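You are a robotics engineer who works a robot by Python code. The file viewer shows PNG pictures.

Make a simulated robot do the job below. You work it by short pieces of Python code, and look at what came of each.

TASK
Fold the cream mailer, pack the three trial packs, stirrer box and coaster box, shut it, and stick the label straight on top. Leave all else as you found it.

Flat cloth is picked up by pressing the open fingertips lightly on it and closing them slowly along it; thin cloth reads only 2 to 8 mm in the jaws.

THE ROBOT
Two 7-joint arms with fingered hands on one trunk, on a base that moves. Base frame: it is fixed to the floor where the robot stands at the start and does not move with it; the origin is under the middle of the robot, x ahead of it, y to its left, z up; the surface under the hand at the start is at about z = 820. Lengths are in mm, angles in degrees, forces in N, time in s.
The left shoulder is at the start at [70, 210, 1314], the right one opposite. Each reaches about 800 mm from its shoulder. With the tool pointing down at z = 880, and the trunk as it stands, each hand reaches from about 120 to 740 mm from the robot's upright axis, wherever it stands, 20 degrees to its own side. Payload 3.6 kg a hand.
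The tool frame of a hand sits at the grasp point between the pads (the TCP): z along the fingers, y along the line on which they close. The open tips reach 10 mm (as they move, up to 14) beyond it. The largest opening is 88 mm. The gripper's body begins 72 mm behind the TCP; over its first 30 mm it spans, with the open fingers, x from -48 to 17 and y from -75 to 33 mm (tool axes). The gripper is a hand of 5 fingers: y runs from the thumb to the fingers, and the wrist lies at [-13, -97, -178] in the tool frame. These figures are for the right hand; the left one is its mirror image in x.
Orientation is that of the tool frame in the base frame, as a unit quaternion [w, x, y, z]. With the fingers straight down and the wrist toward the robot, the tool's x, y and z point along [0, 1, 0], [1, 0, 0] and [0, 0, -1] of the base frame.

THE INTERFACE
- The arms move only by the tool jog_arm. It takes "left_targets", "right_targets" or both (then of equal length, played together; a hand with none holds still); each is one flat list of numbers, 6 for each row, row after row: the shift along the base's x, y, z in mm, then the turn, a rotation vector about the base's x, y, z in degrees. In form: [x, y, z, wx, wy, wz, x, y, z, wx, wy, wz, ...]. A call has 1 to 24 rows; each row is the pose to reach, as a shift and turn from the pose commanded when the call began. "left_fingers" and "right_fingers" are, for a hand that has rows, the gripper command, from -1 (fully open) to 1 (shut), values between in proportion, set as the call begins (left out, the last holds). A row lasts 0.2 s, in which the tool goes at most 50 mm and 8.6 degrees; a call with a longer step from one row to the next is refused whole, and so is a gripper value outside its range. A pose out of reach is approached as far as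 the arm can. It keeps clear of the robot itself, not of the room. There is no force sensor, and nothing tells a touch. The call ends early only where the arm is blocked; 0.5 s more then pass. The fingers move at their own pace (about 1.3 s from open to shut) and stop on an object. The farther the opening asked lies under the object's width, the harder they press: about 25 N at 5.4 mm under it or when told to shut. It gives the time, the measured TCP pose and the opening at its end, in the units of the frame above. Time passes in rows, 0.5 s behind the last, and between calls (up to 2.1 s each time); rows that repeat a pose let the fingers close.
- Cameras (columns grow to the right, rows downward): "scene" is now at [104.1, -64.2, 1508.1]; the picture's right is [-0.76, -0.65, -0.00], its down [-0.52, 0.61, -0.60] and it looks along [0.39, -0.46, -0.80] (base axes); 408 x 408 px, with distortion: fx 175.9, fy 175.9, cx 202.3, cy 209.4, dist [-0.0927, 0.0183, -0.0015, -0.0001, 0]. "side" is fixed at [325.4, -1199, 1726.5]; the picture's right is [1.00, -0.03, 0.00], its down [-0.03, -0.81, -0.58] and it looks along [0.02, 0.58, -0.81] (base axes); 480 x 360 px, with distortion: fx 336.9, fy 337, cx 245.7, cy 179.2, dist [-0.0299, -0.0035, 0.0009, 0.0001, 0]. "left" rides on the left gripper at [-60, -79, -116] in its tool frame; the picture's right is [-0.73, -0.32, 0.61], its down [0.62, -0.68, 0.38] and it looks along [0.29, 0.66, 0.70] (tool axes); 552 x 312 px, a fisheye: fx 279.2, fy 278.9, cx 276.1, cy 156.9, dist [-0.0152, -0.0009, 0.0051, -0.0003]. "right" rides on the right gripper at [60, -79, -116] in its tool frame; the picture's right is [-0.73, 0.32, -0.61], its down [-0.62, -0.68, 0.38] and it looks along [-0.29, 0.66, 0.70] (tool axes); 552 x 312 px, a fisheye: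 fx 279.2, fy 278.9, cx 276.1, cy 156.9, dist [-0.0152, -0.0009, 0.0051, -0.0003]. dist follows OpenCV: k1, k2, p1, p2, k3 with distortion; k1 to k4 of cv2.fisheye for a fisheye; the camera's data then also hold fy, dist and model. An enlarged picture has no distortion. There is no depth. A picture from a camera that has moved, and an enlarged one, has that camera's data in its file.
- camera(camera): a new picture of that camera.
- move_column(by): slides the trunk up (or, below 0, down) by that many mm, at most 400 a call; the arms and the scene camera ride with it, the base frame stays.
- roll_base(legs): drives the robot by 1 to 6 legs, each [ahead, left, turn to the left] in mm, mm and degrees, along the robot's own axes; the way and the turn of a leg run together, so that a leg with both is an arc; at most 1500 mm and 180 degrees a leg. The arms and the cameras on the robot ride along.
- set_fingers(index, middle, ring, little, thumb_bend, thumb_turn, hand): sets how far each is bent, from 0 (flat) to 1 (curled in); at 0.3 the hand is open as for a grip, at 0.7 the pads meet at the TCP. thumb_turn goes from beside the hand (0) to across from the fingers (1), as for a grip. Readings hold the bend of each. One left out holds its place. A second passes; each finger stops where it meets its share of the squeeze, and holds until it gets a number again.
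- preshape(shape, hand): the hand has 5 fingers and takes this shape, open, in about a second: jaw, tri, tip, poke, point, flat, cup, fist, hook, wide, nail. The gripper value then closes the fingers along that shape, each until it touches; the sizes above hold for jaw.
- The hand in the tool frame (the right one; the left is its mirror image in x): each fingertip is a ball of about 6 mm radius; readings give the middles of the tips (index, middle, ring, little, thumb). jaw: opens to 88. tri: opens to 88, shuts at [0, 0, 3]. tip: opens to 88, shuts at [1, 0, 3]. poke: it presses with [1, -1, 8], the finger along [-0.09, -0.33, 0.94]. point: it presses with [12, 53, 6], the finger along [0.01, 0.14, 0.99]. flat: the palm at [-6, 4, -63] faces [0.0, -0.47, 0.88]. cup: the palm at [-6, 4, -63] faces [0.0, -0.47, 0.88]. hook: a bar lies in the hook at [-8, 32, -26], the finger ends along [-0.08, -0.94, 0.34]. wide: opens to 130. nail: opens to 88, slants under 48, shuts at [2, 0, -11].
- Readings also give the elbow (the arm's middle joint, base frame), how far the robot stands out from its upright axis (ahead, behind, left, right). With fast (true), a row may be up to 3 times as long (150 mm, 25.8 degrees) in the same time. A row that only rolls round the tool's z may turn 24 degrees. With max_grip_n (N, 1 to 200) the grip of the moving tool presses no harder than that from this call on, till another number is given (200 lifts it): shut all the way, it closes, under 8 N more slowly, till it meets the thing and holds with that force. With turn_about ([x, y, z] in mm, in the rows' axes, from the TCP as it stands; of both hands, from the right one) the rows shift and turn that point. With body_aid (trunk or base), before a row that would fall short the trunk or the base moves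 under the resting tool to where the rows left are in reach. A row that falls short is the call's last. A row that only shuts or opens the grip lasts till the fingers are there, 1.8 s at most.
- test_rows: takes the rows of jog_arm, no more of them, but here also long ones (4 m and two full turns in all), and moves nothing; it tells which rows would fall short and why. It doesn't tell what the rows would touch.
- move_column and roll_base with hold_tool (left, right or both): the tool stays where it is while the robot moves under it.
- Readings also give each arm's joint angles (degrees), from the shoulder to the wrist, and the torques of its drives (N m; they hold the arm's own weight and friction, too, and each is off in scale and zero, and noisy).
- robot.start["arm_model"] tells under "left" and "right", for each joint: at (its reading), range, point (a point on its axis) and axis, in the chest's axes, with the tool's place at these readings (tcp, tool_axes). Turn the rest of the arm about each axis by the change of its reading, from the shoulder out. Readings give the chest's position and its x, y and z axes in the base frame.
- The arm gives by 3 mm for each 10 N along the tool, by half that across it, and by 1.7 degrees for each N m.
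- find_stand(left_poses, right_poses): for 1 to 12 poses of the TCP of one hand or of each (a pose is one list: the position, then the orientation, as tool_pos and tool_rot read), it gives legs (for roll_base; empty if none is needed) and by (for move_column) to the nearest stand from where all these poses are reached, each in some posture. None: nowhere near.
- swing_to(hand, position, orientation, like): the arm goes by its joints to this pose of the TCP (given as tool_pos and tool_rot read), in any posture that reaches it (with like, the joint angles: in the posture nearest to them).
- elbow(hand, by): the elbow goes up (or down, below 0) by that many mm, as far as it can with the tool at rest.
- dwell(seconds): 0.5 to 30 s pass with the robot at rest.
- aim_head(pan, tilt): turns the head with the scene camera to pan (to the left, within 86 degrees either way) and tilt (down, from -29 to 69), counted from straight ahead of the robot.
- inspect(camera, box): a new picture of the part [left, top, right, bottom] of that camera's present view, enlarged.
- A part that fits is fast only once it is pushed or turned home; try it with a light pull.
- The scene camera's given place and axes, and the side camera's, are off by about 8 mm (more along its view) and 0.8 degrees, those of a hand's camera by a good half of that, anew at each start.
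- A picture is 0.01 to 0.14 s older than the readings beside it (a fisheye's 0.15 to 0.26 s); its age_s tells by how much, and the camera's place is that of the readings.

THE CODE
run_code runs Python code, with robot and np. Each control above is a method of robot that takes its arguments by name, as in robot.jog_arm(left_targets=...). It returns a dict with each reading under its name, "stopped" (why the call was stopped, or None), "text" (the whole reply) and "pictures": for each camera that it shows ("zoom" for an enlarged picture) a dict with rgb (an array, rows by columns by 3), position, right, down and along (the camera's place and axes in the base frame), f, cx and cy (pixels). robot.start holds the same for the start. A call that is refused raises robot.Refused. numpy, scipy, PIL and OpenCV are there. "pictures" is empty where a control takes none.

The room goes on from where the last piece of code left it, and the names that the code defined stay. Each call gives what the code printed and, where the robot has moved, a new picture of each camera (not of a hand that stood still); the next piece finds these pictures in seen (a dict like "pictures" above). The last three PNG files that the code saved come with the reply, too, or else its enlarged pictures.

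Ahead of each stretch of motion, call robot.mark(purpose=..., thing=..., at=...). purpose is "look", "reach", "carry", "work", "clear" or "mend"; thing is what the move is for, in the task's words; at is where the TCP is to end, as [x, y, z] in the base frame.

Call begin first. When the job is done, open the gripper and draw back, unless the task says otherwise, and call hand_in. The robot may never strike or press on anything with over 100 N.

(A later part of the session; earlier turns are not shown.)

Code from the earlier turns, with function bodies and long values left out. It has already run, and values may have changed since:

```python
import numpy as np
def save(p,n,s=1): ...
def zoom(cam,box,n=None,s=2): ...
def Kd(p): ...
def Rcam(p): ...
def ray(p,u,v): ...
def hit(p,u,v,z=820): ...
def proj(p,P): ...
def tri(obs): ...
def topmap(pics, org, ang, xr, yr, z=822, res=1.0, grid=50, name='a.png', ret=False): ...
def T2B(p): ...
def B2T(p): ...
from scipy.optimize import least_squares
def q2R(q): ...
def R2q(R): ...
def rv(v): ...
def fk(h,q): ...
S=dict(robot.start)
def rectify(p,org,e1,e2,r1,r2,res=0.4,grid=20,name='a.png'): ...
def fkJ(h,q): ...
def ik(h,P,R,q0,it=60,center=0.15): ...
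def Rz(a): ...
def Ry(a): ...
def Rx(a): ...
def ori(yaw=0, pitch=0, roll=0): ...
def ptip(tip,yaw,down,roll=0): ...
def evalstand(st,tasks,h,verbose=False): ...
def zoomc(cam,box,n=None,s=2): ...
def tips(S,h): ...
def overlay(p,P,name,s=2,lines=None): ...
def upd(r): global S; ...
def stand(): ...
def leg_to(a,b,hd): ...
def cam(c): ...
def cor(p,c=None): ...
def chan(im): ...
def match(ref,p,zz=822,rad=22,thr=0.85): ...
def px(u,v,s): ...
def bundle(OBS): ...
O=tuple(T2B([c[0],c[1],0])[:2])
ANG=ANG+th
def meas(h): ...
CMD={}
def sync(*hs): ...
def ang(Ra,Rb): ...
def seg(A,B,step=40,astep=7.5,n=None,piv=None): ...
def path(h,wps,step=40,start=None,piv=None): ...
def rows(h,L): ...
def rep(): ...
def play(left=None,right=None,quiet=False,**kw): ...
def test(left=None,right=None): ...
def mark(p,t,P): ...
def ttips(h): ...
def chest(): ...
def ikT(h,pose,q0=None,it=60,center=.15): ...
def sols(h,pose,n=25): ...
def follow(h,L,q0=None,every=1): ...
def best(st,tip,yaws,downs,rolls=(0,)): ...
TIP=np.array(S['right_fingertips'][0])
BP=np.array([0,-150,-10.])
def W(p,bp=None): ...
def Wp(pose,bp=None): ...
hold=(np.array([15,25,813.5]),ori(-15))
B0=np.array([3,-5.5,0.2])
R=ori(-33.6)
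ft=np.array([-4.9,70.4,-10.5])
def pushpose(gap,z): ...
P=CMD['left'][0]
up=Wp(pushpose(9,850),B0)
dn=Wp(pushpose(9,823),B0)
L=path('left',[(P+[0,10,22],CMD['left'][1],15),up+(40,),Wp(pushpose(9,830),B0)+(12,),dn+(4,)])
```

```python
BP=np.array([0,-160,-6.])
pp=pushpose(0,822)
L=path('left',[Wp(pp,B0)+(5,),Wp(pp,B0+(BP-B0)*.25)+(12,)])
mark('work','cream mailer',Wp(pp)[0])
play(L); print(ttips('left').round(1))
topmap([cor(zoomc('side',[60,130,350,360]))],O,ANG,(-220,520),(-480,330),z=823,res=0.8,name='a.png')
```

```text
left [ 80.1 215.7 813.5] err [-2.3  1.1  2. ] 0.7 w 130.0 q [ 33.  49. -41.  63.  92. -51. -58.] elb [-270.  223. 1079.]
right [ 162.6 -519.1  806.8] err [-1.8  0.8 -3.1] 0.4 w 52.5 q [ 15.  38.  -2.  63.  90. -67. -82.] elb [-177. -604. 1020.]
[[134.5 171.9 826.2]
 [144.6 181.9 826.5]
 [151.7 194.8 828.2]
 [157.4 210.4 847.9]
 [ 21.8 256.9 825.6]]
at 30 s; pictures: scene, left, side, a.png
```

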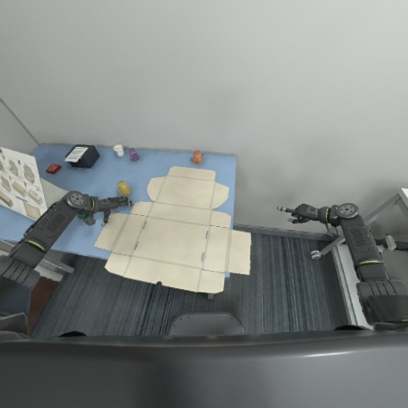

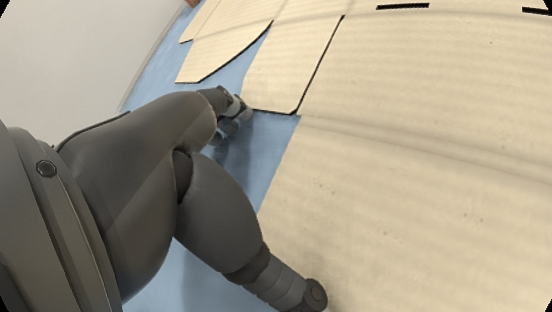

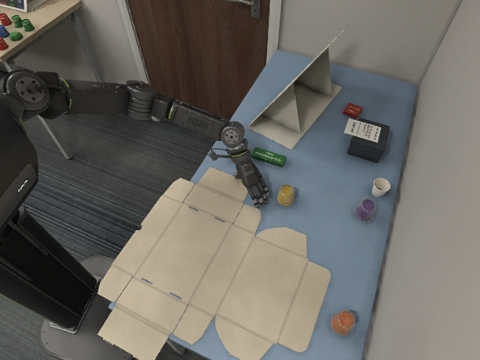

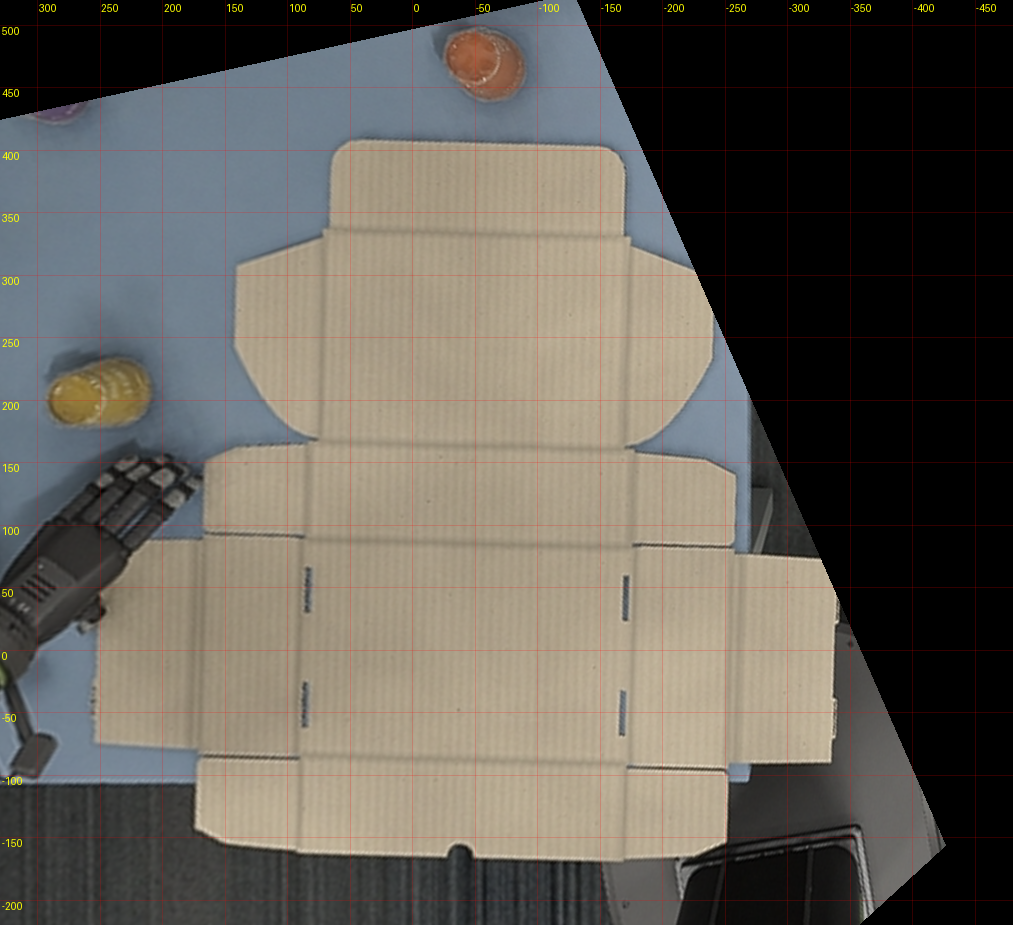

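```python
play(path('left',[Wp(pp)+(15,)]),quiet=True)
hold=(np.array([0,45,830.]),ori(-18))
P=CMD['left'][0]
mark('reach','cream mailer',Wp(hold)[0])
play(path('left',[(P+[0,4,18],CMD['left'][1],10),(P+[0,-10,45],CMD['left'][1],25)]),quiet=True)
play(path('left',[Wp((hold[0]+[0,0,22],hold[1]))+(35,)]),left_fingers=0.17)
print(S['left_fingertips'],ttips('left').round(1))
# blank model
def panels(A):
    # A: dict of fold angles; returns dict name->polygon (blank frame, z abs)
    z=821.7; g=lambda k:A.get(k,0); out={}
    def hinge(T,p,ax,a):
        R=rv(np.array(ax,float)*a); p=np.array([p[0],p[1],z]); R0,t0=T; return R0@R, R0@(p-R@p)+t0
    def poly(T,pts): return np.c_[np.array(pts,float),np.full(len(pts),z)]@T[0].T+T[1]
    I=(np.eye(3),np.zeros(3)); out['base']=poly(I,[(-86.5,-132.5),(86.5,-132.5),(86.5,132.5),(-86.5,132.5)])
    TT={'base':I}
    for n,s in (('f',-1),('b',1)):
        T=hinge(I,(s*86.5,0),(0,-s,0),g(n)); TT[n]=T; out[n]=poly(T,[(s*86.5,-129.5),(s*164.5,-129.5),(s*164.5,129.5),(s*86.5,129.5)])
        for m,u in (('L',1),('R',-1)):
            E=hinge(T,(0,u*129.5),(u,0,0),g(n+m)); TT[n+m]=E; out[n+m]=poly(E,[(s*90,u*129.5),(s*90,u*212),(s*147,u*212),(s*158.5,u*187),(s*162.5,u*129.5)])
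    Tl=hinge(TT['b'],(164.5,0),(0,-1,0),g('lid')); TT['lid']=Tl; out['lid']=poly(Tl,[(164.5,-123.5),(334.5,-123.5),(334.5,123.5),(164.5,123.5)])
    T=hinge(Tl,(334.5,0),(0,-1,0),g('tuck')); TT['tuck']=T; out['tuck']=poly(T,[(334.5,-118),(388,-118),(401,-112),(407,-98),(407,98),(401,112),(388,118),(334.5,118)])
    for m,u in (('L',1),('R',-1)):
        T=hinge(Tl,(0,u*123.5),(u,0,0),g('w'+m)); TT['w'+m]=T; out['w'+m]=poly(T,[(168,u*123.5),(170,u*136),(177,u*149),(190,u*162),(215,u*178),(239,u*192),(303,u*192),(327,u*123.5)])
        T=hinge(I,(0,u*132.5),(u,0,0),g('s'+m)); TT['s'+m]=T; out['s'+m]=poly(T,[(-88,u*132.5),(88,u*132.5),(88,u*211),(-88,u*211)])
        T=hinge(T,(0,u*211),(u,0,0),g('i'+m)/2); T=hinge(T,(0,u*217),(u,0,0),g('i'+m)/2); TT['i'+m]=T
        out['i'+m]=poly(T,[(-84,u*217),(84,u*217),(81,u*293.5),(-81,u*293.5)])
        for k,s in (('1',-1),('2',1)): out['slot'+m+k]=poly(I,[(s*28,u*124),(s*64,u*124),(s*64,u*129),(s*28,u*129)])
    panels.T=TT
    return out
FA={}
def wire(A=None,bp=None):
    return [T2B(W(np.vstack([p,p[:1]]),bp)) for p in panels(FA if A is None else A).values()]
def show(camn,name,A=None,bp=None,ctr=None,rad=330,s=2,draw=True,pts=None):
    if camn in('left','right'): p=cam(camn)
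    else:
        f=cor(cam(camn)); c=T2B(W((0,0,880)) if ctr is None else ctr); u,v=proj(f,c)[0]; r=rad*f['f']/np.linalg.norm(c-f['position']); H,Wd=f['rgb'].shape[:2]
        p=zoomc(camn,[max(0,u-r),max(0,v-r),min(Wd,u+r),min(H,v+r)])
    p=cor(p); L=wire(A,bp) if draw else []
    if camn in('left','right'): L=[np.vstack([np.linspace(a,b,8) for a,b in zip(l[:-1],l[1:])]) for l in L]
    overlay(p,None if pts is None else T2B(pts),name,s,L); return p
ps=show('scene','a.png',ctr=W((80,0,823)),rad=380,s=2.6)
topmap([cor(zoomc('side',[60,180,320,360]))],O,ANG,(-220,520),(-480,230),z=823,res=0.8,name='b.png')
```

```text
left [   3.4 -113.9  853. ] err [-1.3  1.4  1. ] 0.3 w 51.6 q [ 21.  34. -54. 118.  20. -68.  29.] elb [-280.  150. 1001.]
right [ 163.1 -519.6  806.4] err [-1.3  0.2 -3.5] 0.3 w 52.5 q [ 15.  38.  -2.  63.  90. -67. -82.] elb [-176. -603. 1020.]
[[-5.0, 31.1, 4.1], [8.4, 31.6, 2.1], [22.9, 33.6, -0.3], [36.8, 34.8, -10.6], [-0.5, -32.9, 3.0]] [[  29.7 -131.1  848.9]
 [  35.6 -119.   851. ]
 [  43.4 -106.6  853.5]
 [  50.1  -94.5  863.9]
 [ -26.9 -100.9  849.9]]
at 36 s; pictures: scene, left, side, a.png, b.png
```

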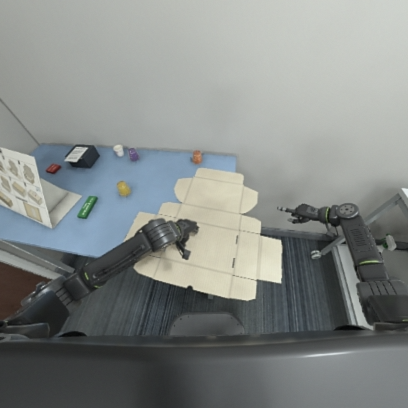

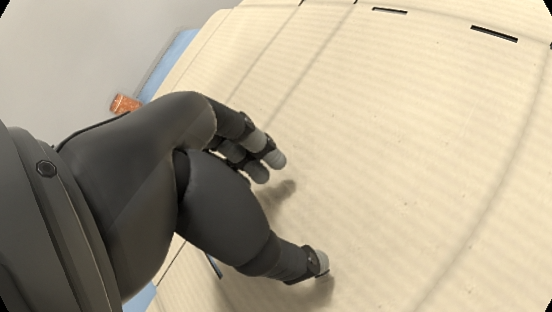

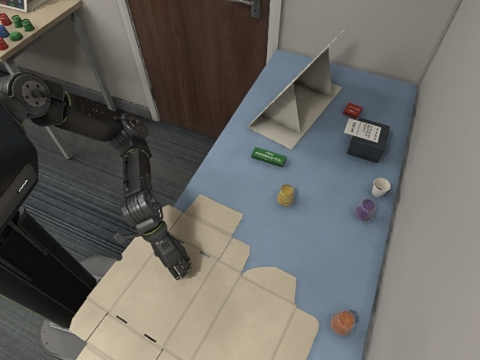

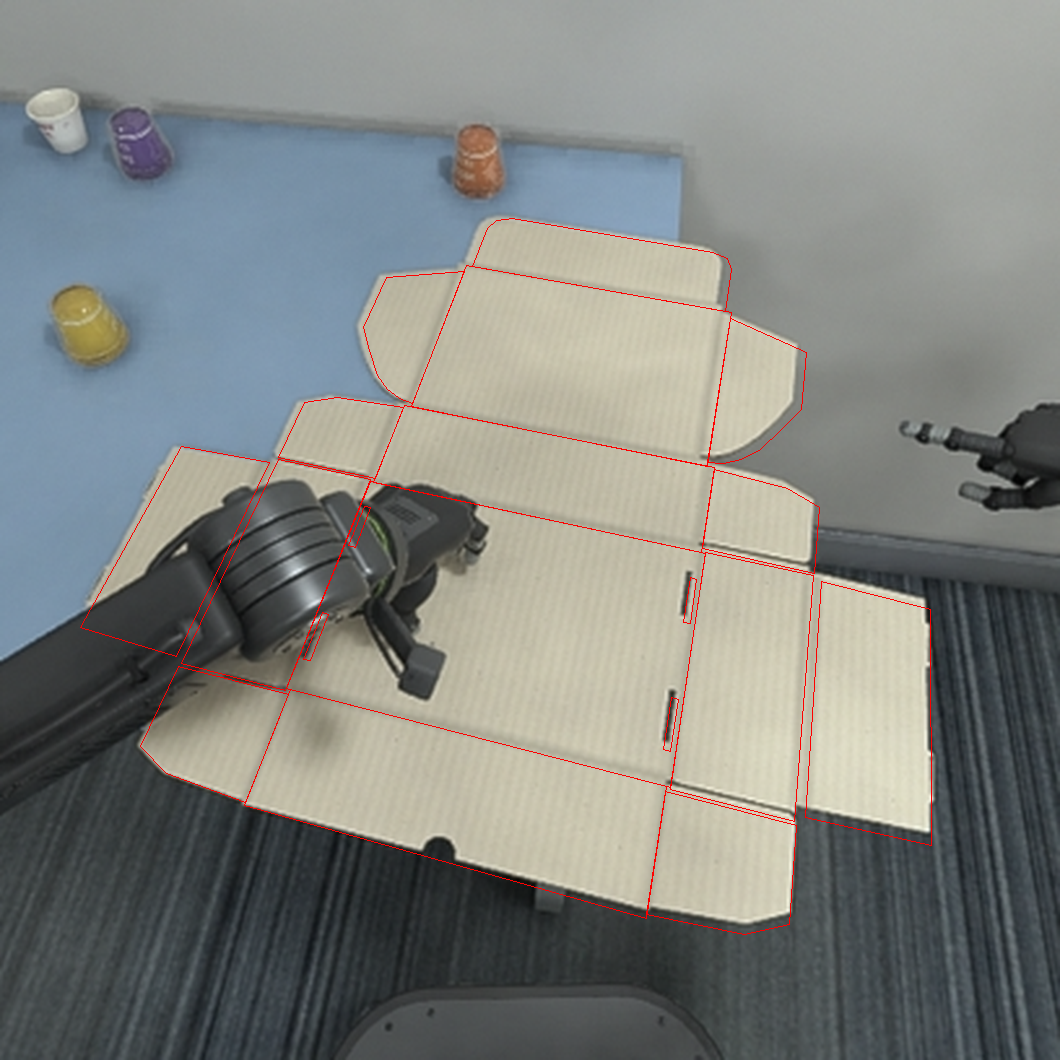

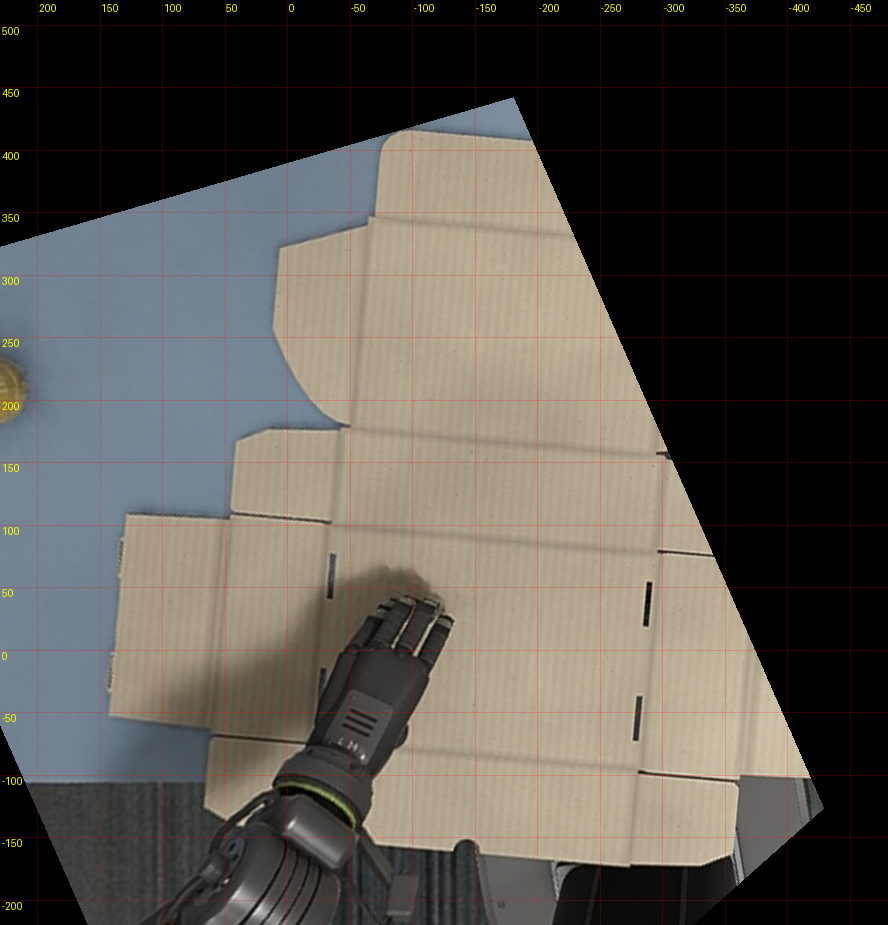

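```python
BP=np.array([2,-157.5,-5.0])
def cap(a,b,r,n=5): return [np.r_[p,r] for p in np.linspace(np.array(a,float),np.array(b,float),n)]
def handmodel(kind,w=88):
    M={}
    M['palm']=sum([cap((x,-40,-105),(x,12,-69),16) for x in (6,-13,-32)],[])
    M['wrist']=[np.array([-13,-55,-122,40.]),np.array([-13,-75,-150,46.]),np.array([-13,-97,-178,58.])]
    M['cam']=[np.array([64,-86,-123,24.])]+cap((20,-65,-122),(62,-86,-122),10,3)
    if kind=='index':
        M['tip']=[np.r_[TIP,6]]; M['index']=cap((11,18,-68),TIP-np.array([0,.81,.59])*12,7.5,8)
        M['fist']=sum([cap((x,20,-68),(x,20,-28),8)+cap((x,20,-28),(x,-4,-26),8,3) for x in (-8,-22,-36)],[])
        M['thumb']=cap((8,-25,-80),(14,-24,-38),12)+cap((14,-24,-38),(12,15,-9),8)
    else:
        t=w/2+6; M['ftips']=[np.array([x,t,z,6.]) for x,z in((5,3),(-9,3),(-23,0),(-36,-12))]; M['ttip']=[np.array([0,-t,2,6.])]
        py=28+t*0.5
        M['fing']=sum([cap((x0,20,-68),(x1,py,-34+dz),8)+cap((x1,py,-34+dz),(x1,t*.85+15,-12+dz),7,3) for x0,x1,dz in((12,8,0),(-7,-9,0),(-24,-23,-3),(-40,-36,-12))],[])
        M['thumb']=cap((5,-25,-80),(3,-22-t*.4,-40),12)+cap((3,-22-t*.4,-40),(0,-t*.8-14,-12),8,4)
    return {k:np.array(v) for k,v in M.items()}
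def polydist(P,poly):
    n=np.cross(poly[1]-poly[0],poly[-1]-poly[0]); n/=np.linalg.norm(n); d=(P-poly[0])@n; Q=P-d[:,None]*n
    e=np.roll(poly,-1,0)-poly; rel=Q[:,None]-poly[None]
    sg=np.cross(e[None],rel)@n; ins=(sg>=0).all(1)|(sg<=0).all(1)
    t=np.clip((rel*e).sum(2)/(e*e).sum(1),0,1); de=np.linalg.norm(rel-t[...,None]*e,axis=2).min(1)
    return np.hypot(d,np.where(ins,0,de))
def clear(h,pose,A,M,bp=None,thr=6,skip=()):
    out=[]; Pn={k:W(v,bp) for k,v in panels(A).items() if not k.startswith('slot')}
    for k,m in M.items():
        if k in skip: continue
        c=m[:,:3]*([1,1,1] if h=='right' else [-1,1,1]); c=c@pose[1].T+pose[0]
        for n,poly in Pn.items():
            d=(polydist(c,poly)-m[:,3]-1.4).min()
            if d<thr: out.append('%s-%s %.0f'%(k,n,d))
        q=np.maximum(np.maximum(np.array([-106,-269,797])-c,c-np.array([530,1000,820])),0); d=(np.linalg.norm(q,axis=1)-m[:,3]).min()
        if d<thr: out.append('%s-table %.0f'%(k,d))
    return out
MI=handmodel('index')
def lidpose(th,r=150,b=None):
    k=np.clip(th/90,0,1); b=-106+10*np.clip(th/30,0,1) if b is None else b
    t=np.radians(th); tip=(86.5+r*np.cos(t)+7.4*np.sin(t),b,821.7+r*np.sin(t)-7.4*np.cos(t))
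    return Wp(ptip(tip,72+28*k,18+4*k))
pre=[Wp(ptip((236,-235,800),72,18)),Wp(ptip((236,-200,785),72,18)),Wp(ptip((236,-106,783),72,18))]
for p in pre: print(clear('right',p,{},MI))
for th in (0,15,30,50,70,90,105,120): print(th,clear('right',lidpose(th),{'b':th},MI))
q=follow('right',pre+[lidpose(t) for t in (0,15,30,50,70,90,105,120)])
MJ=handmodel('jaw',52)
for th in (110,120,130): print(th,clear('left',Wp(hold),{'b':th,'f':th},MJ,thr=8))
test(right=path('right',pre+[lidpose(t) for t in (0,15,30,50,70,90,105,120)]))
```

```text
[]
[]
['palm-wR -1', 'fist-wR 5']
0 ['palm-wR -2', 'tip-lid 0', 'index-lid -7', 'index-wR -8', 'fist-wR -7']
15 ['palm-wR -8', 'tip-lid 0', 'index-lid -9', 'index-wR -6', 'fist-wR -9']
30 ['palm-wR -17', 'tip-lid -0', 'index-lid -9', 'index-wR -5', 'fist-wR -7']
50 ['palm-wR -15', 'tip-lid 0', 'index-lid -7', 'index-wR -8', 'fist-wR -8', 'thumb-wR 3']
70 ['palm-wR -12', 'tip-lid -0', 'index-lid -3', 'index-wR -8', 'thumb-wR 5']
90 ['tip-lid -0', 'index-lid 0', 'index-wR 3']
105 ['tip-lid 0', 'index-lid 2', 'index-wR 6', 'thumb-wR -2']
120 ['tip-lid -0', 'index-lid 2', 'thumb-wR -9']
0 [ 198. -481.  753.] [  43.   27.  -10.   11.   93.  -70. -115.] 1.2 9 elb [ -67. -529. 1064.] wr [ 150. -623.  891.]
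1 [ 201. -446.  738.] [  43.   23.  -10.   11.   92.  -67. -115.] 2.1 9 elb [ -66. -511. 1056.] wr [ 152. -587.  876.]
2 [ 209. -352.  736.] [  36.   17.  -13.   29.   89.  -58. -101.] 0.1 23 elb [ -89. -482. 1023.] wr [ 162. -495.  873.]
3 [ 210. -352.  767.] [ 31.  22. -19.  45.  90. -57. -89.] 0.0 24 elb [-108. -509. 1013.] wr [ 163. -495.  904.]
4 [ 212. -349.  807.] [ 34.  27. -26.  52.  93. -59. -83.] 0.0 22 elb [-101. -529. 1028.] wr [ 178. -493.  946.]
5 [ 205. -344.  845.] [ 36.  33. -34.  60.  98. -61. -78.] 0.0 20 elb [ -96. -553. 1045.] wr [ 183. -489.  985.]
6 [ 182. -343.  888.] [ 39.  41. -42.  71. 104. -62. -73.] 0.0 19 elb [ -97. -587. 1069.] wr [ 175. -487. 1030.]
7 [ 146. -339.  917.] [ 41.  48. -48.  82. 108. -62. -71.] 0.0 19 elb [-103. -615. 1091.] wr [ 155. -481. 1062.]
8 [ 103. -334.  930.] [ 41.  53. -52.  92. 111. -61. -70.] 0.0 20 elb [-112. -636. 1107.] wr [ 128. -472. 1077.]
9 [  64. -330.  927.] [ 37.  58. -53. 102. 110. -56. -67.] 0.0 25 elb [-133. -656. 1112.] wr [  89. -468. 1073.]
10 [  27. -327.  914.] [ 32.  62. -54. 109. 108. -50. -65.] 0.0 31 elb [-151. -669. 1114.] wr [  52. -465. 1060.]
110 ['ftips-base -2', 'ftips-table 1', 'ttip-base -1', 'ttip-table 2', 'fing-b 4']
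120 ['palm-lid 0', 'wrist-lid -1', 'wrist-tuck -1', 'ftips-base -2', 'ftips-table 1', 'ttip-base -1', 'ttip-table 2', 'fing-b -8', 'fing-lid -4', 'thumb-f 4']
130 ['palm-b 6', 'palm-lid -17', 'wrist-lid -44', 'wrist-tuck -45', 'wrist-wL -18', 'ftips-base -2', 'ftips-table 1', 'ttip-base -1', 'ttip-table 2', 'fing-b -9', 'fing-lid -8', 'thumb-f -9']
right 18 every row is in reach
right fingertips at the last pose, as now bent (base frame): [[83.0, -984.0, 955.0], [68.0, -1077.0, 958.0], [79.0, -1084.0, 963.0], [89.0, -1088.0, 966.0], [60.0, -1041.0, 927.0]]
at 36 s; pictures: scene, side
```

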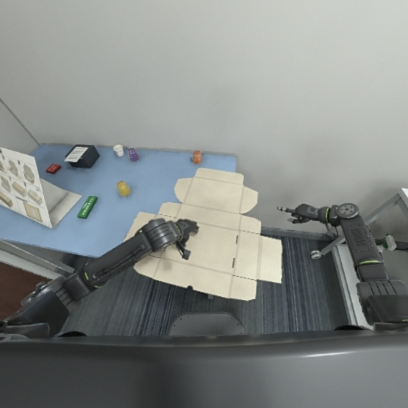

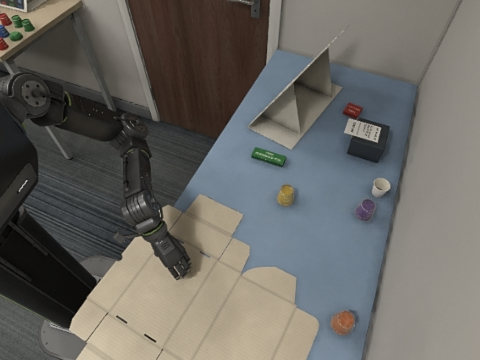

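```python
def lidpose(th,r=145,b=None,off=0):
    k=np.clip(th/90,0,1); b=-106+8*np.clip(th/30,0,1) if b is None else b
    t=np.radians(th); o=7.4+off; tip=(86.5+r*np.cos(t)+o*np.sin(t),b,821.7+r*np.sin(t)-o*np.cos(t))
    return Wp(ptip(tip,76+26*k,16-4*np.clip((th-80)/40,0,1)))
pre=[Wp(ptip((225,-222,795),72,18)),Wp(ptip((230,-165,784),74,17)),Wp(ptip((231,-107,783),76,16))]
for p in pre: print(clear('right',p,{},MI))
hold=(np.array([-25,42,829.5]),ori(-18))
mark('reach','cream mailer',pre[-1][0])
L=path('left',[Wp((hold[0]+[0,0,7],hold[1]))+(10,),Wp(hold)+(3,)])
Rr=path('right',[pre[0]+(30,),pre[1]+(25,),pre[2]+(20,)]); test(L,Rr)
play(L,Rr); print(ttips('left').round(1),ttips('right')[0].round(1))
mark('work','cream mailer',lidpose(45)[0])
play(right=path('right',[lidpose(0)+(10,)]+[lidpose(t)+(15,) for t in range(5,46,5)]))
FA['b']=45
show('scene','a.png',ctr=W((80,0,900)),rad=330,s=2.4); show('side','b.png',ctr=W((80,0,880)),rad=300)
```

```text
[]
[]
['palm-wR 2']
left 6 every row is in reach
left fingertips at the last pose, as now bent (base frame): [[132.0, -868.0, 826.0], [143.0, -859.0, 827.0], [154.0, -851.0, 830.0], [165.0, -843.0, 840.0], [93.0, -817.0, 827.0]]
right 9 right hand would fall short: row 9 (row 9: the arm is stretched; short by 19.0 mm and 1.0 degrees; the last pose is in reach with the trunk moved by -100.0 mm; with body_aid the robot looks for a place from which the rows are in reach)
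right fingertips at the last pose, as now bent (base frame): [[262.0, -1100.0, 783.0], [211.0, -1179.0, 777.0], [218.0, -1190.0, 780.0], [224.0, -1198.0, 783.0], [220.0, -1141.0, 749.0]]
TROUBLE ['right'] t: 37.8
left_tool_pos: [114.0, -842.1, 833.0]
left_tool_rot: [0.003, 0.935, 0.354, 0.0]
left_width: 54.4
left_shape: wide
left_bend: [0.46, 0.45, 0.45, 0.46, 0.45, 0.99]
left_fingertips: [[-5.5, 32.6, 3.9], [9.8, 33.2, 3.3], [22.9, 33.6, -0.3], [36.8, 34.8, -10.6], [-0.5, -34.4, 3.3]]
left_joint angles: [16.2, 35.6, -54.7, 119.5, 15.6, -64.3, 30.8]
left_joint torques: [4.29, 3.96, 1.25, 1.98, 0.07, -0.01, -0.03]
left_elbow: [-27.0, -481.4, 999.3]
right_tool_pos: [205.7, -1179.2, 735.7]
right_tool_rot: [0.07, 0.379, 0.908, 0.165]
right_width: 52.5
right_shape: fingers
right_bend: [0.0, 1.0, 1.0
left [ -21.7 -113.7  833. ] err [-2.4 -0.2  3.5] 0.5 w 54.4 q [ 16.  36. -55. 120.  16. -64.  31.] elb [-303.  153.  999.]
right [ 204.5 -379.9  735.7] err [ -4.9 -27.4   2. ] 1.3 w 52.5 q [  44.   17.  -10.   11.   91.  -64. -115.] elb [ -61. -481. 1053.]
Traceback (most recent call last):
  File "code27", line 12, in <module>
    play(L,Rr); print(ttips('left').round(1),ttips('right')[0].round(1))
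    ~~~~^^^^^^
  File "code15", line 38, in play
    print('TROUBLE',bad,r['text'][:600]); rep(); raise RuntimeError('stopped')
                                                 ^^^^^^^^^^^^^^^^^^^^^^^^^^^^^
RuntimeError: stopped
at 38 s; pictures: scene, right, left, side
```

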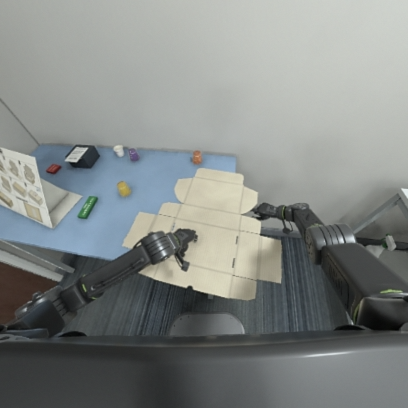

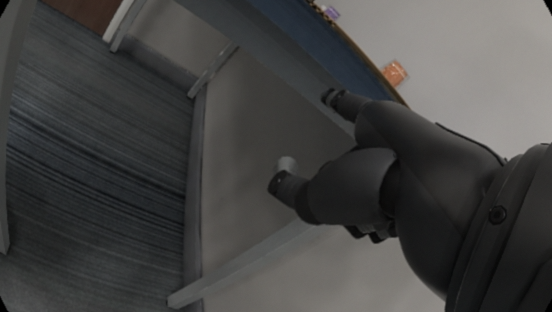

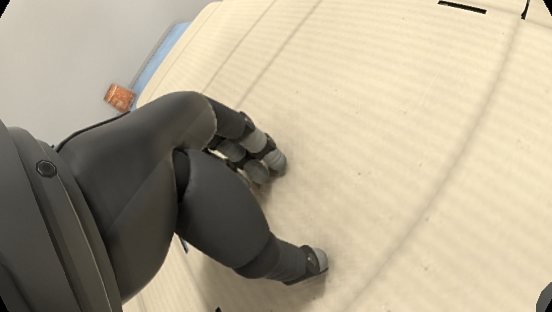

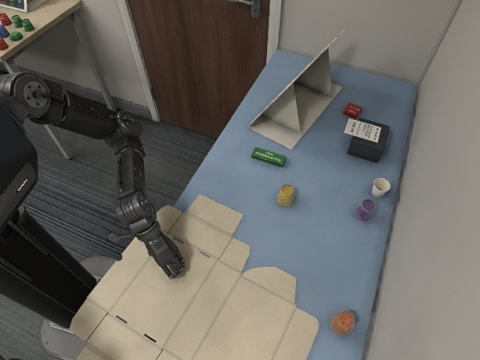

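```python
import re,json
def getcmd(h,R=None):
    t=robot.test_rows(**{h+'_targets':[0.]*6})['text']
    ft=np.array(json.loads(re.search(r'\[\[.*\]\]',t).group(0))); loc=np.array(S[h+'_fingertips'])
    R=meas(h)[1] if R is None else R
    return (B2T(ft)-loc@R.T).mean(0),R
print(getcmd('right')[0],CMD['right'][0],meas('right')[0],[p[0].round(1) for p in Rr[-3:]]); print(getcmd('left',CMD['left'][1])[0],CMD['left'][0])
CMD['right']=getcmd('right')
def B(p,bp=None):
    bp=BP if bp is None else bp
    return (np.array(p,float)-[bp[0],bp[1],0])@Rz(bp[2])
print(B(ttips('right')[0]))
def ok(h,L):
    good=True
    for i in range(0,len(L),24):
        if i==0: t=robot.test_rows(**{h+'_targets':rows(h,L[:24])})['text']
        else:
            idx=np.unique(np.linspace(0,min(i+24,len(L))-1,24).round().astype(int)); t=robot.test_rows(**{h+'_targets':rows(h,[L[j] for j in idx])})['text']
        if not t.startswith('every row'): print(h,t.split('\n')[0]); good=False
    return good
def go(left=None,right=None,**kw):
    if all([ok(h,L) for h,L in(('left',left),('right',right)) if L]): return play(left,right,**kw)
    raise RuntimeError('not in reach; nothing moved')
def lidpose(th,r=138,b=None,off=0):
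    k=np.clip(th/90,0,1); b=-106+8*np.clip(th/30,0,1) if b is None else b
    t=np.radians(th); o=7.4+off; tip=(86.5+r*np.cos(t)+o*np.sin(t),b,821.7+r*np.sin(t)-o*np.cos(t))
    return Wp(ptip(tip,72+30*k,17-5*np.clip((th-80)/40,0,1)))
pre=[Wp(ptip((224,-107,790),72,17))]
print(clear('right',pre[0],{},MI,thr=15))
Rr=path('right',[pre[0]+(12,),lidpose(0)+(10,)]+[lidpose(t)+(15,) for t in range(5,46,5)]); print(ok('right',Rr))
```

```text
[ 203.12273227 -381.55380695  735.64676304] [ 209.43401547 -352.51674195  733.72856505] [ 204.50147045 -379.93263896  735.7       ] [array([ 203.6, -391.2,  735.2]), array([ 206.5, -371.8,  734.5]), array([ 209.4, -352.5,  733.7])]
[ -21.4207035  -112.80834788  829.92      ] [ -19.24432626 -113.48092911  829.5       ]
[ 229.9053355  -134.59330023  784.52686382]
['palm-wR -5', 'cam-iR 6', 'tip-table 10', 'index-wR 3', 'fist-wR -0']
True
at 38 s; pictures: scene, side
```

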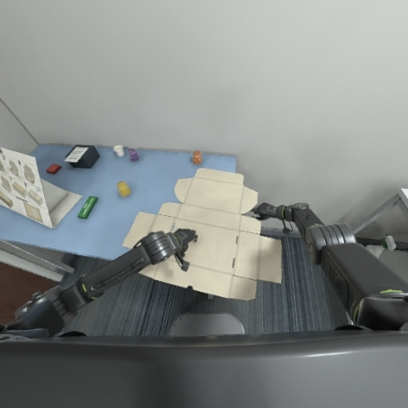

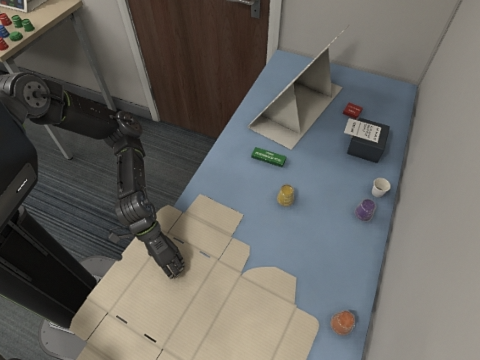

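```python
def lidpose(th,r=140,b=None,off=0):
    k=np.clip(th/90,0,1); b=-106+8*np.clip(th/30,0,1) if b is None else b
    t=np.radians(th); o=7.4+off; tip=(86.5+r*np.cos(t)+o*np.sin(t),b,821.7+r*np.sin(t)-o*np.cos(t))
    return Wp(ptip(tip,75+27*k,17-5*np.clip((th-80)/40,0,1)))
mark('work','cream mailer',lidpose(45)[0])
go(right=path('right',[Wp(ptip((226,-108,791),74,17))+(12,),lidpose(0)+(10,)]+[lidpose(t)+(15,) for t in range(5,46,5)]))
FA['b']=45
show('scene','a.png',ctr=W((80,0,900)),rad=330,s=2.4); show('side','b.png',ctr=W((80,0,880)),rad=300)
```

```text
left [ -20.9 -113.5  833. ] err [-1.6 -0.1  3.5] 0.5 w 53.2 q [ 16.  36. -55. 120.  15. -65.  31.] elb [-304.  155.  995.]
right [ 184.5 -342.7  868.9] err [-0.6 -0.5  1.5] 0.4 w 47.4 q [ 32.  30. -22.  65.  92. -73. -79.] elb [-106. -548. 1030.]
at 42 s; pictures: scene, right, side, a.png, b.png
```

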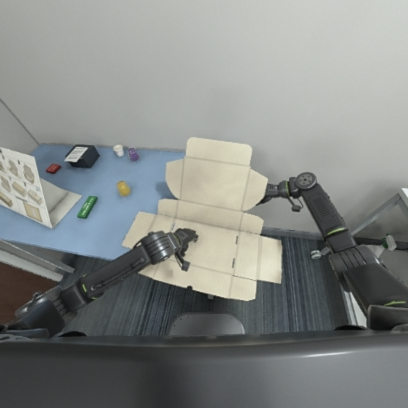

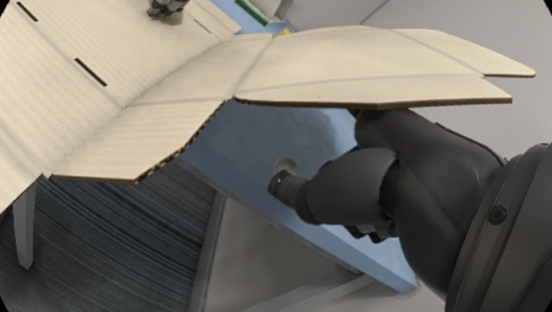

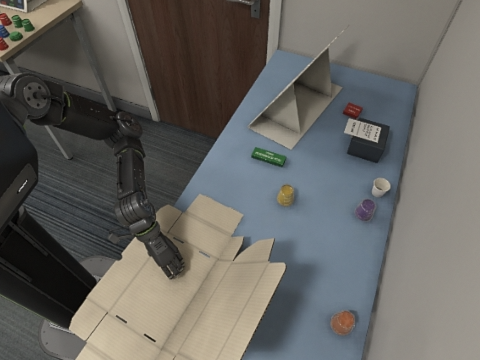

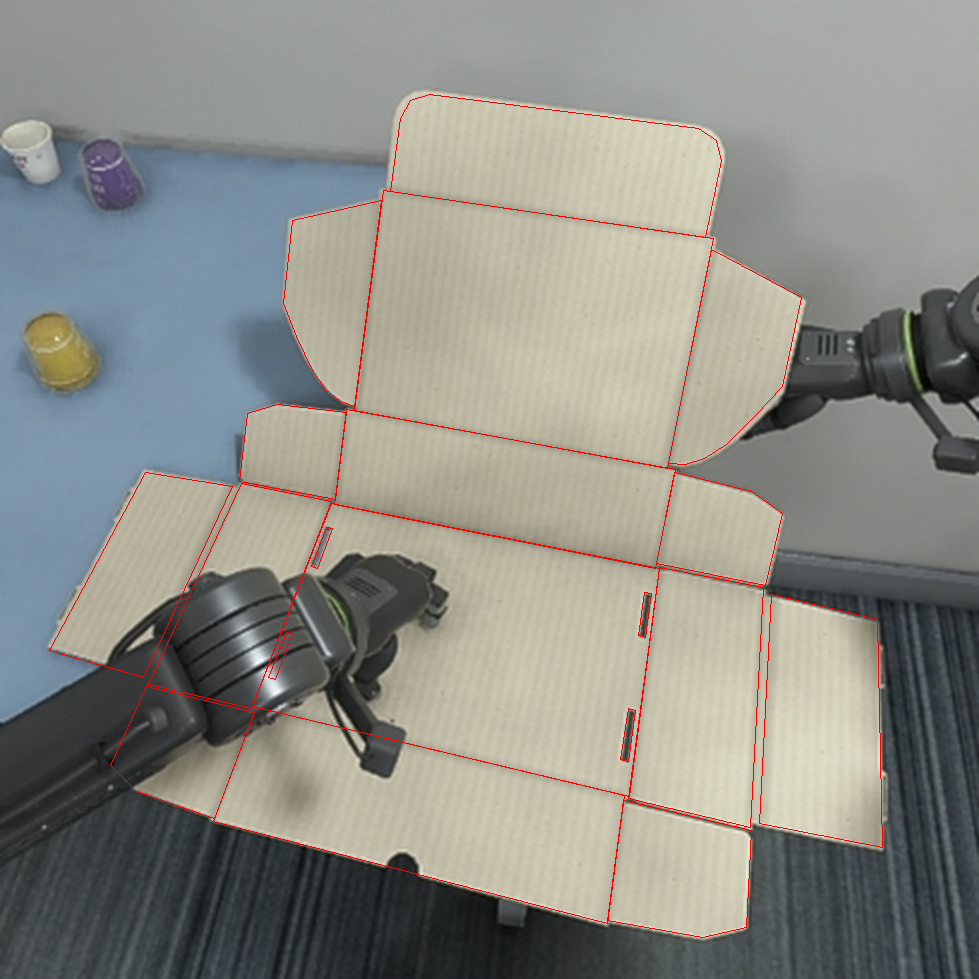

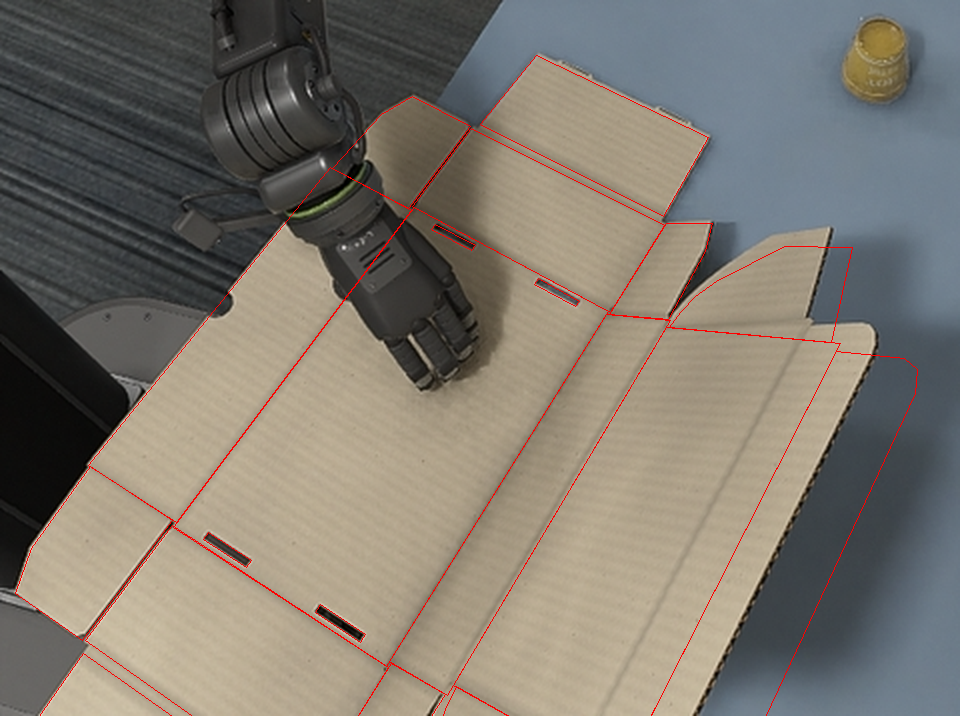

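```python
print(clear('left',Wp(hold),{'b':118},MJ,thr=8))
mark('work','cream mailer',lidpose(108)[0])
go(right=path('right',[lidpose(t)+(20,) for t in range(52,109,7)]))
FA['b']=108
pa=show('side','a.png',ctr=W((40,0,950)),rad=300)
go(right=path('right',[lidpose(t)+(25,) for t in (98,88,78,70)]))
FA['b']=90
pb=show('scene','b.png',ctr=W((40,0,950)),rad=330,s=2.4); pc=show('side','c.png',ctr=W((40,0,950)),rad=300)
```

```text
['ftips-base -3', 'ftips-table 1', 'ttip-base -2', 'ttip-table 2']
left [ -22.6 -114.1  832.8] err [-3.4 -0.6  3.3] 0.5 w 53.6 q [ 16.  35. -55. 120.  15. -65.  31.] elb [-303.  152.  994.]
right [  60.3 -323.6  904.2] err [-0.9  0.9 -0.7] 0.3 w 47.8 q [ 24.  49. -37.  95. 111. -64. -76.] elb [-156. -634. 1060.]
left [ -20.9 -114.7  831.5] err [-1.6 -1.3  2. ] 0.3 w 33.4 q [ 16.  35. -55. 119.  15. -65.  31.] elb [-303.  152.  994.]
right [ 144.  -339.   902.2] err [-1.1 -1.9 -0.5] 0.5 w 55.1 q [ 35.  42. -38.  78. 107. -68. -76.] elb [-112. -599. 1064.]
at 47 s; pictures: scene, right, side, a.png, b.png, c.png
```

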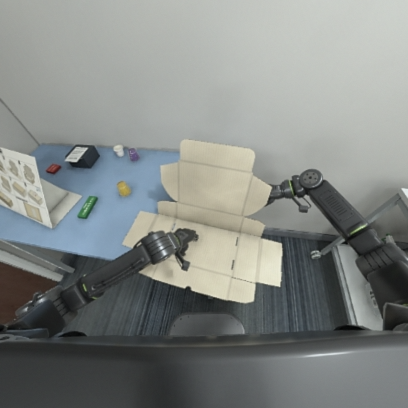

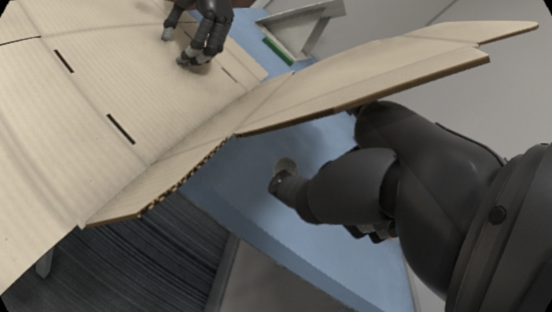

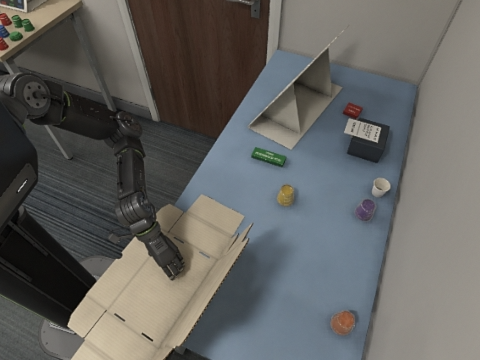

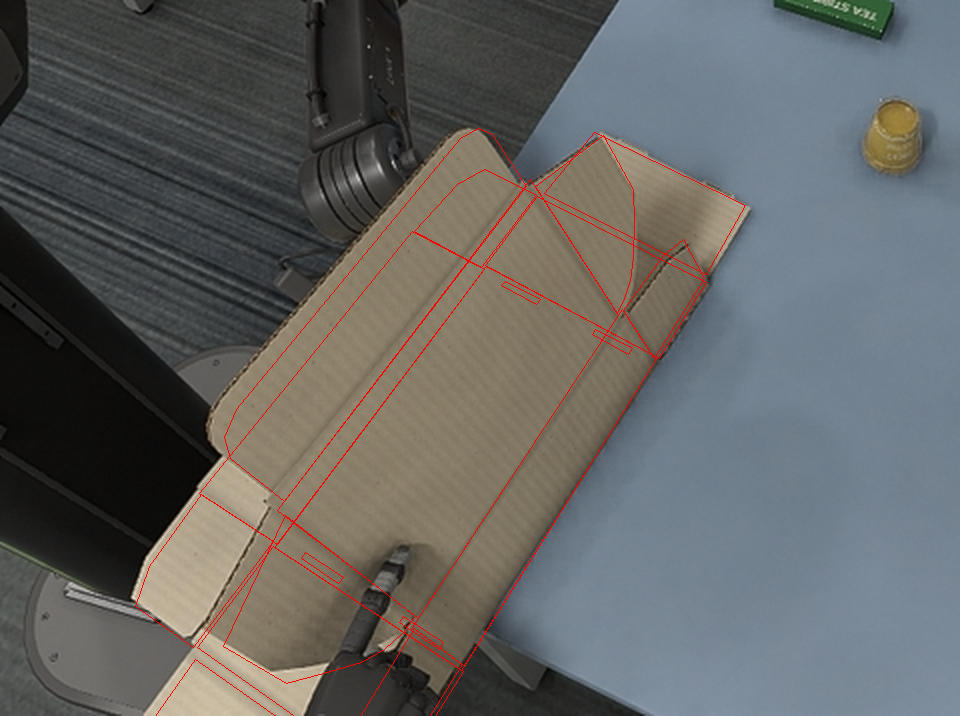

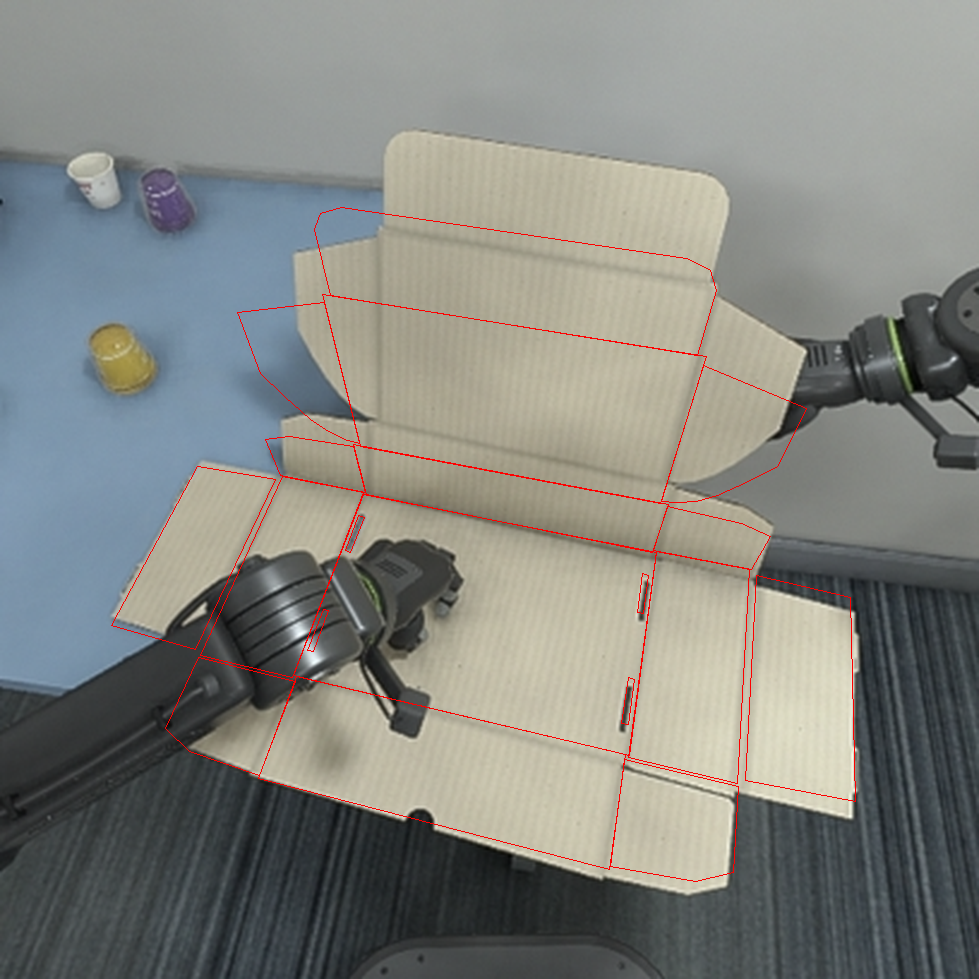

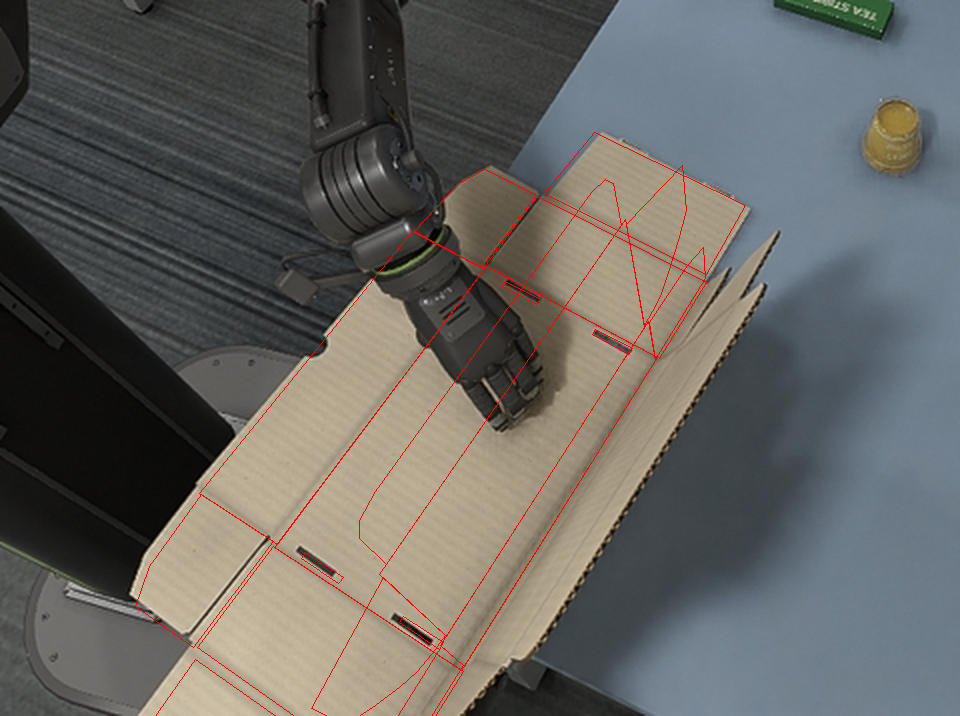

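```python
def pt3(pan,ab,A,bp):
    panels(A); R,t=panels.T[pan]; return W(R@np.array([ab[0],ab[1],821.7])+t,bp)
def fit(obs,free,pose=True,apply=True):
    global BP
    def un(x):
        A=dict(FA); A.update(zip(free,x[3:])); return A,(x[:3] if pose else BP)
    def f(x):
        A,bp=un(x); panels(A); T=panels.T; r=[]
        for p,s,L in obs:
            P=np.array([T2B(W(T[pan][0]@np.array([a,b,821.7+(1.3 if pan=='base' else 0)])+T[pan][1],bp)) for pan,a,b,u,v in L])
            uv=np.array([px(u,v,s) for _,_,_,u,v in L]); r.append(((proj(p,P)-uv)*np.linalg.norm(P-p['position'],axis=1)[:,None]/p['f']).ravel())
        r.append((x-x0)*0.02); return np.concatenate(r)
    x0=np.r_[BP,[FA.get(k,0) for k in free]].astype(float); so=least_squares(f,x0,loss='soft_l1'); A,bp=un(so.x)
    print('BP',np.round(bp,1),{k:round(float(A[k]),1) for k in free},'res',so.fun[:-len(x0)].round(0))
    if apply: FA.update(A); BP=np.array(bp)
fit([(pb,2.4,[('lid',334.5,123.5,380,226),('lid',334.5,-123.5,716,283),('wL',303,192,294,253),('wR',303,-192,806,350),('b',164.5,-129.5,672,485),('base',46,-126.5,644,601),('base',-46,-126.5,625,711),('base',46,126.5,355,533),('f',-164.5,-129.5,604,878)]),
 (pc,2,[('wL',303,192,778,231),('base',-46,126.5,521,291),('base',46,126.5,611,341),('base',-46,-126.5,315,559),('base',46,-126.5,411,628)])],['b','lid','wR','wL'])
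print(B(ttips('right')[0]),clear('right',meas('right'),FA,MI,thr=12)); print(S['left_fingertips'],B(ttips('left')).round(1),S['left_joint torques'])
show('right','a.png',s=2); show('left','b.png',s=2,draw=False); show('side','c.png',ctr=W((120,-60,950)),rad=150)
```

```text
BP [  -2.1 -156.9   -6.6] {'b': 65.7, 'lid': 1.7, 'wR': 11.8, 'wL': 5.3} res [-1. -1.  1. -0. -2.  1.  0.  0.  1.  0. -0.  1.  0. -1.  1.  1. -3.  2.
  2. -0.  0. -0. -0.  1.  0.  1.  0.  0.]
[150.19543163 -95.56189576 953.34397726] ['palm-wR 3', 'tip-lid -3', 'index-lid -4', 'index-wR -4']
[[-5.2, 18.2, 1.7], [9.4, 27.0, 1.9], [22.9, 33.6, -0.3], [36.8, 34.8, -10.6], [-1.9, -9.4, -0.9]] [[ -7.6  29.5 829.8]
 [  5.   41.  829.6]
 [ 15.2  52.  831.8]
 [ 20.3  65.  842.1]
 [-33.1  40.6 832.4]] [4.83, 3.7, 2.19, 3.25, 0.04, 0.13, -0.04]
at 47 s; pictures: a.png, b.png, c.png
```

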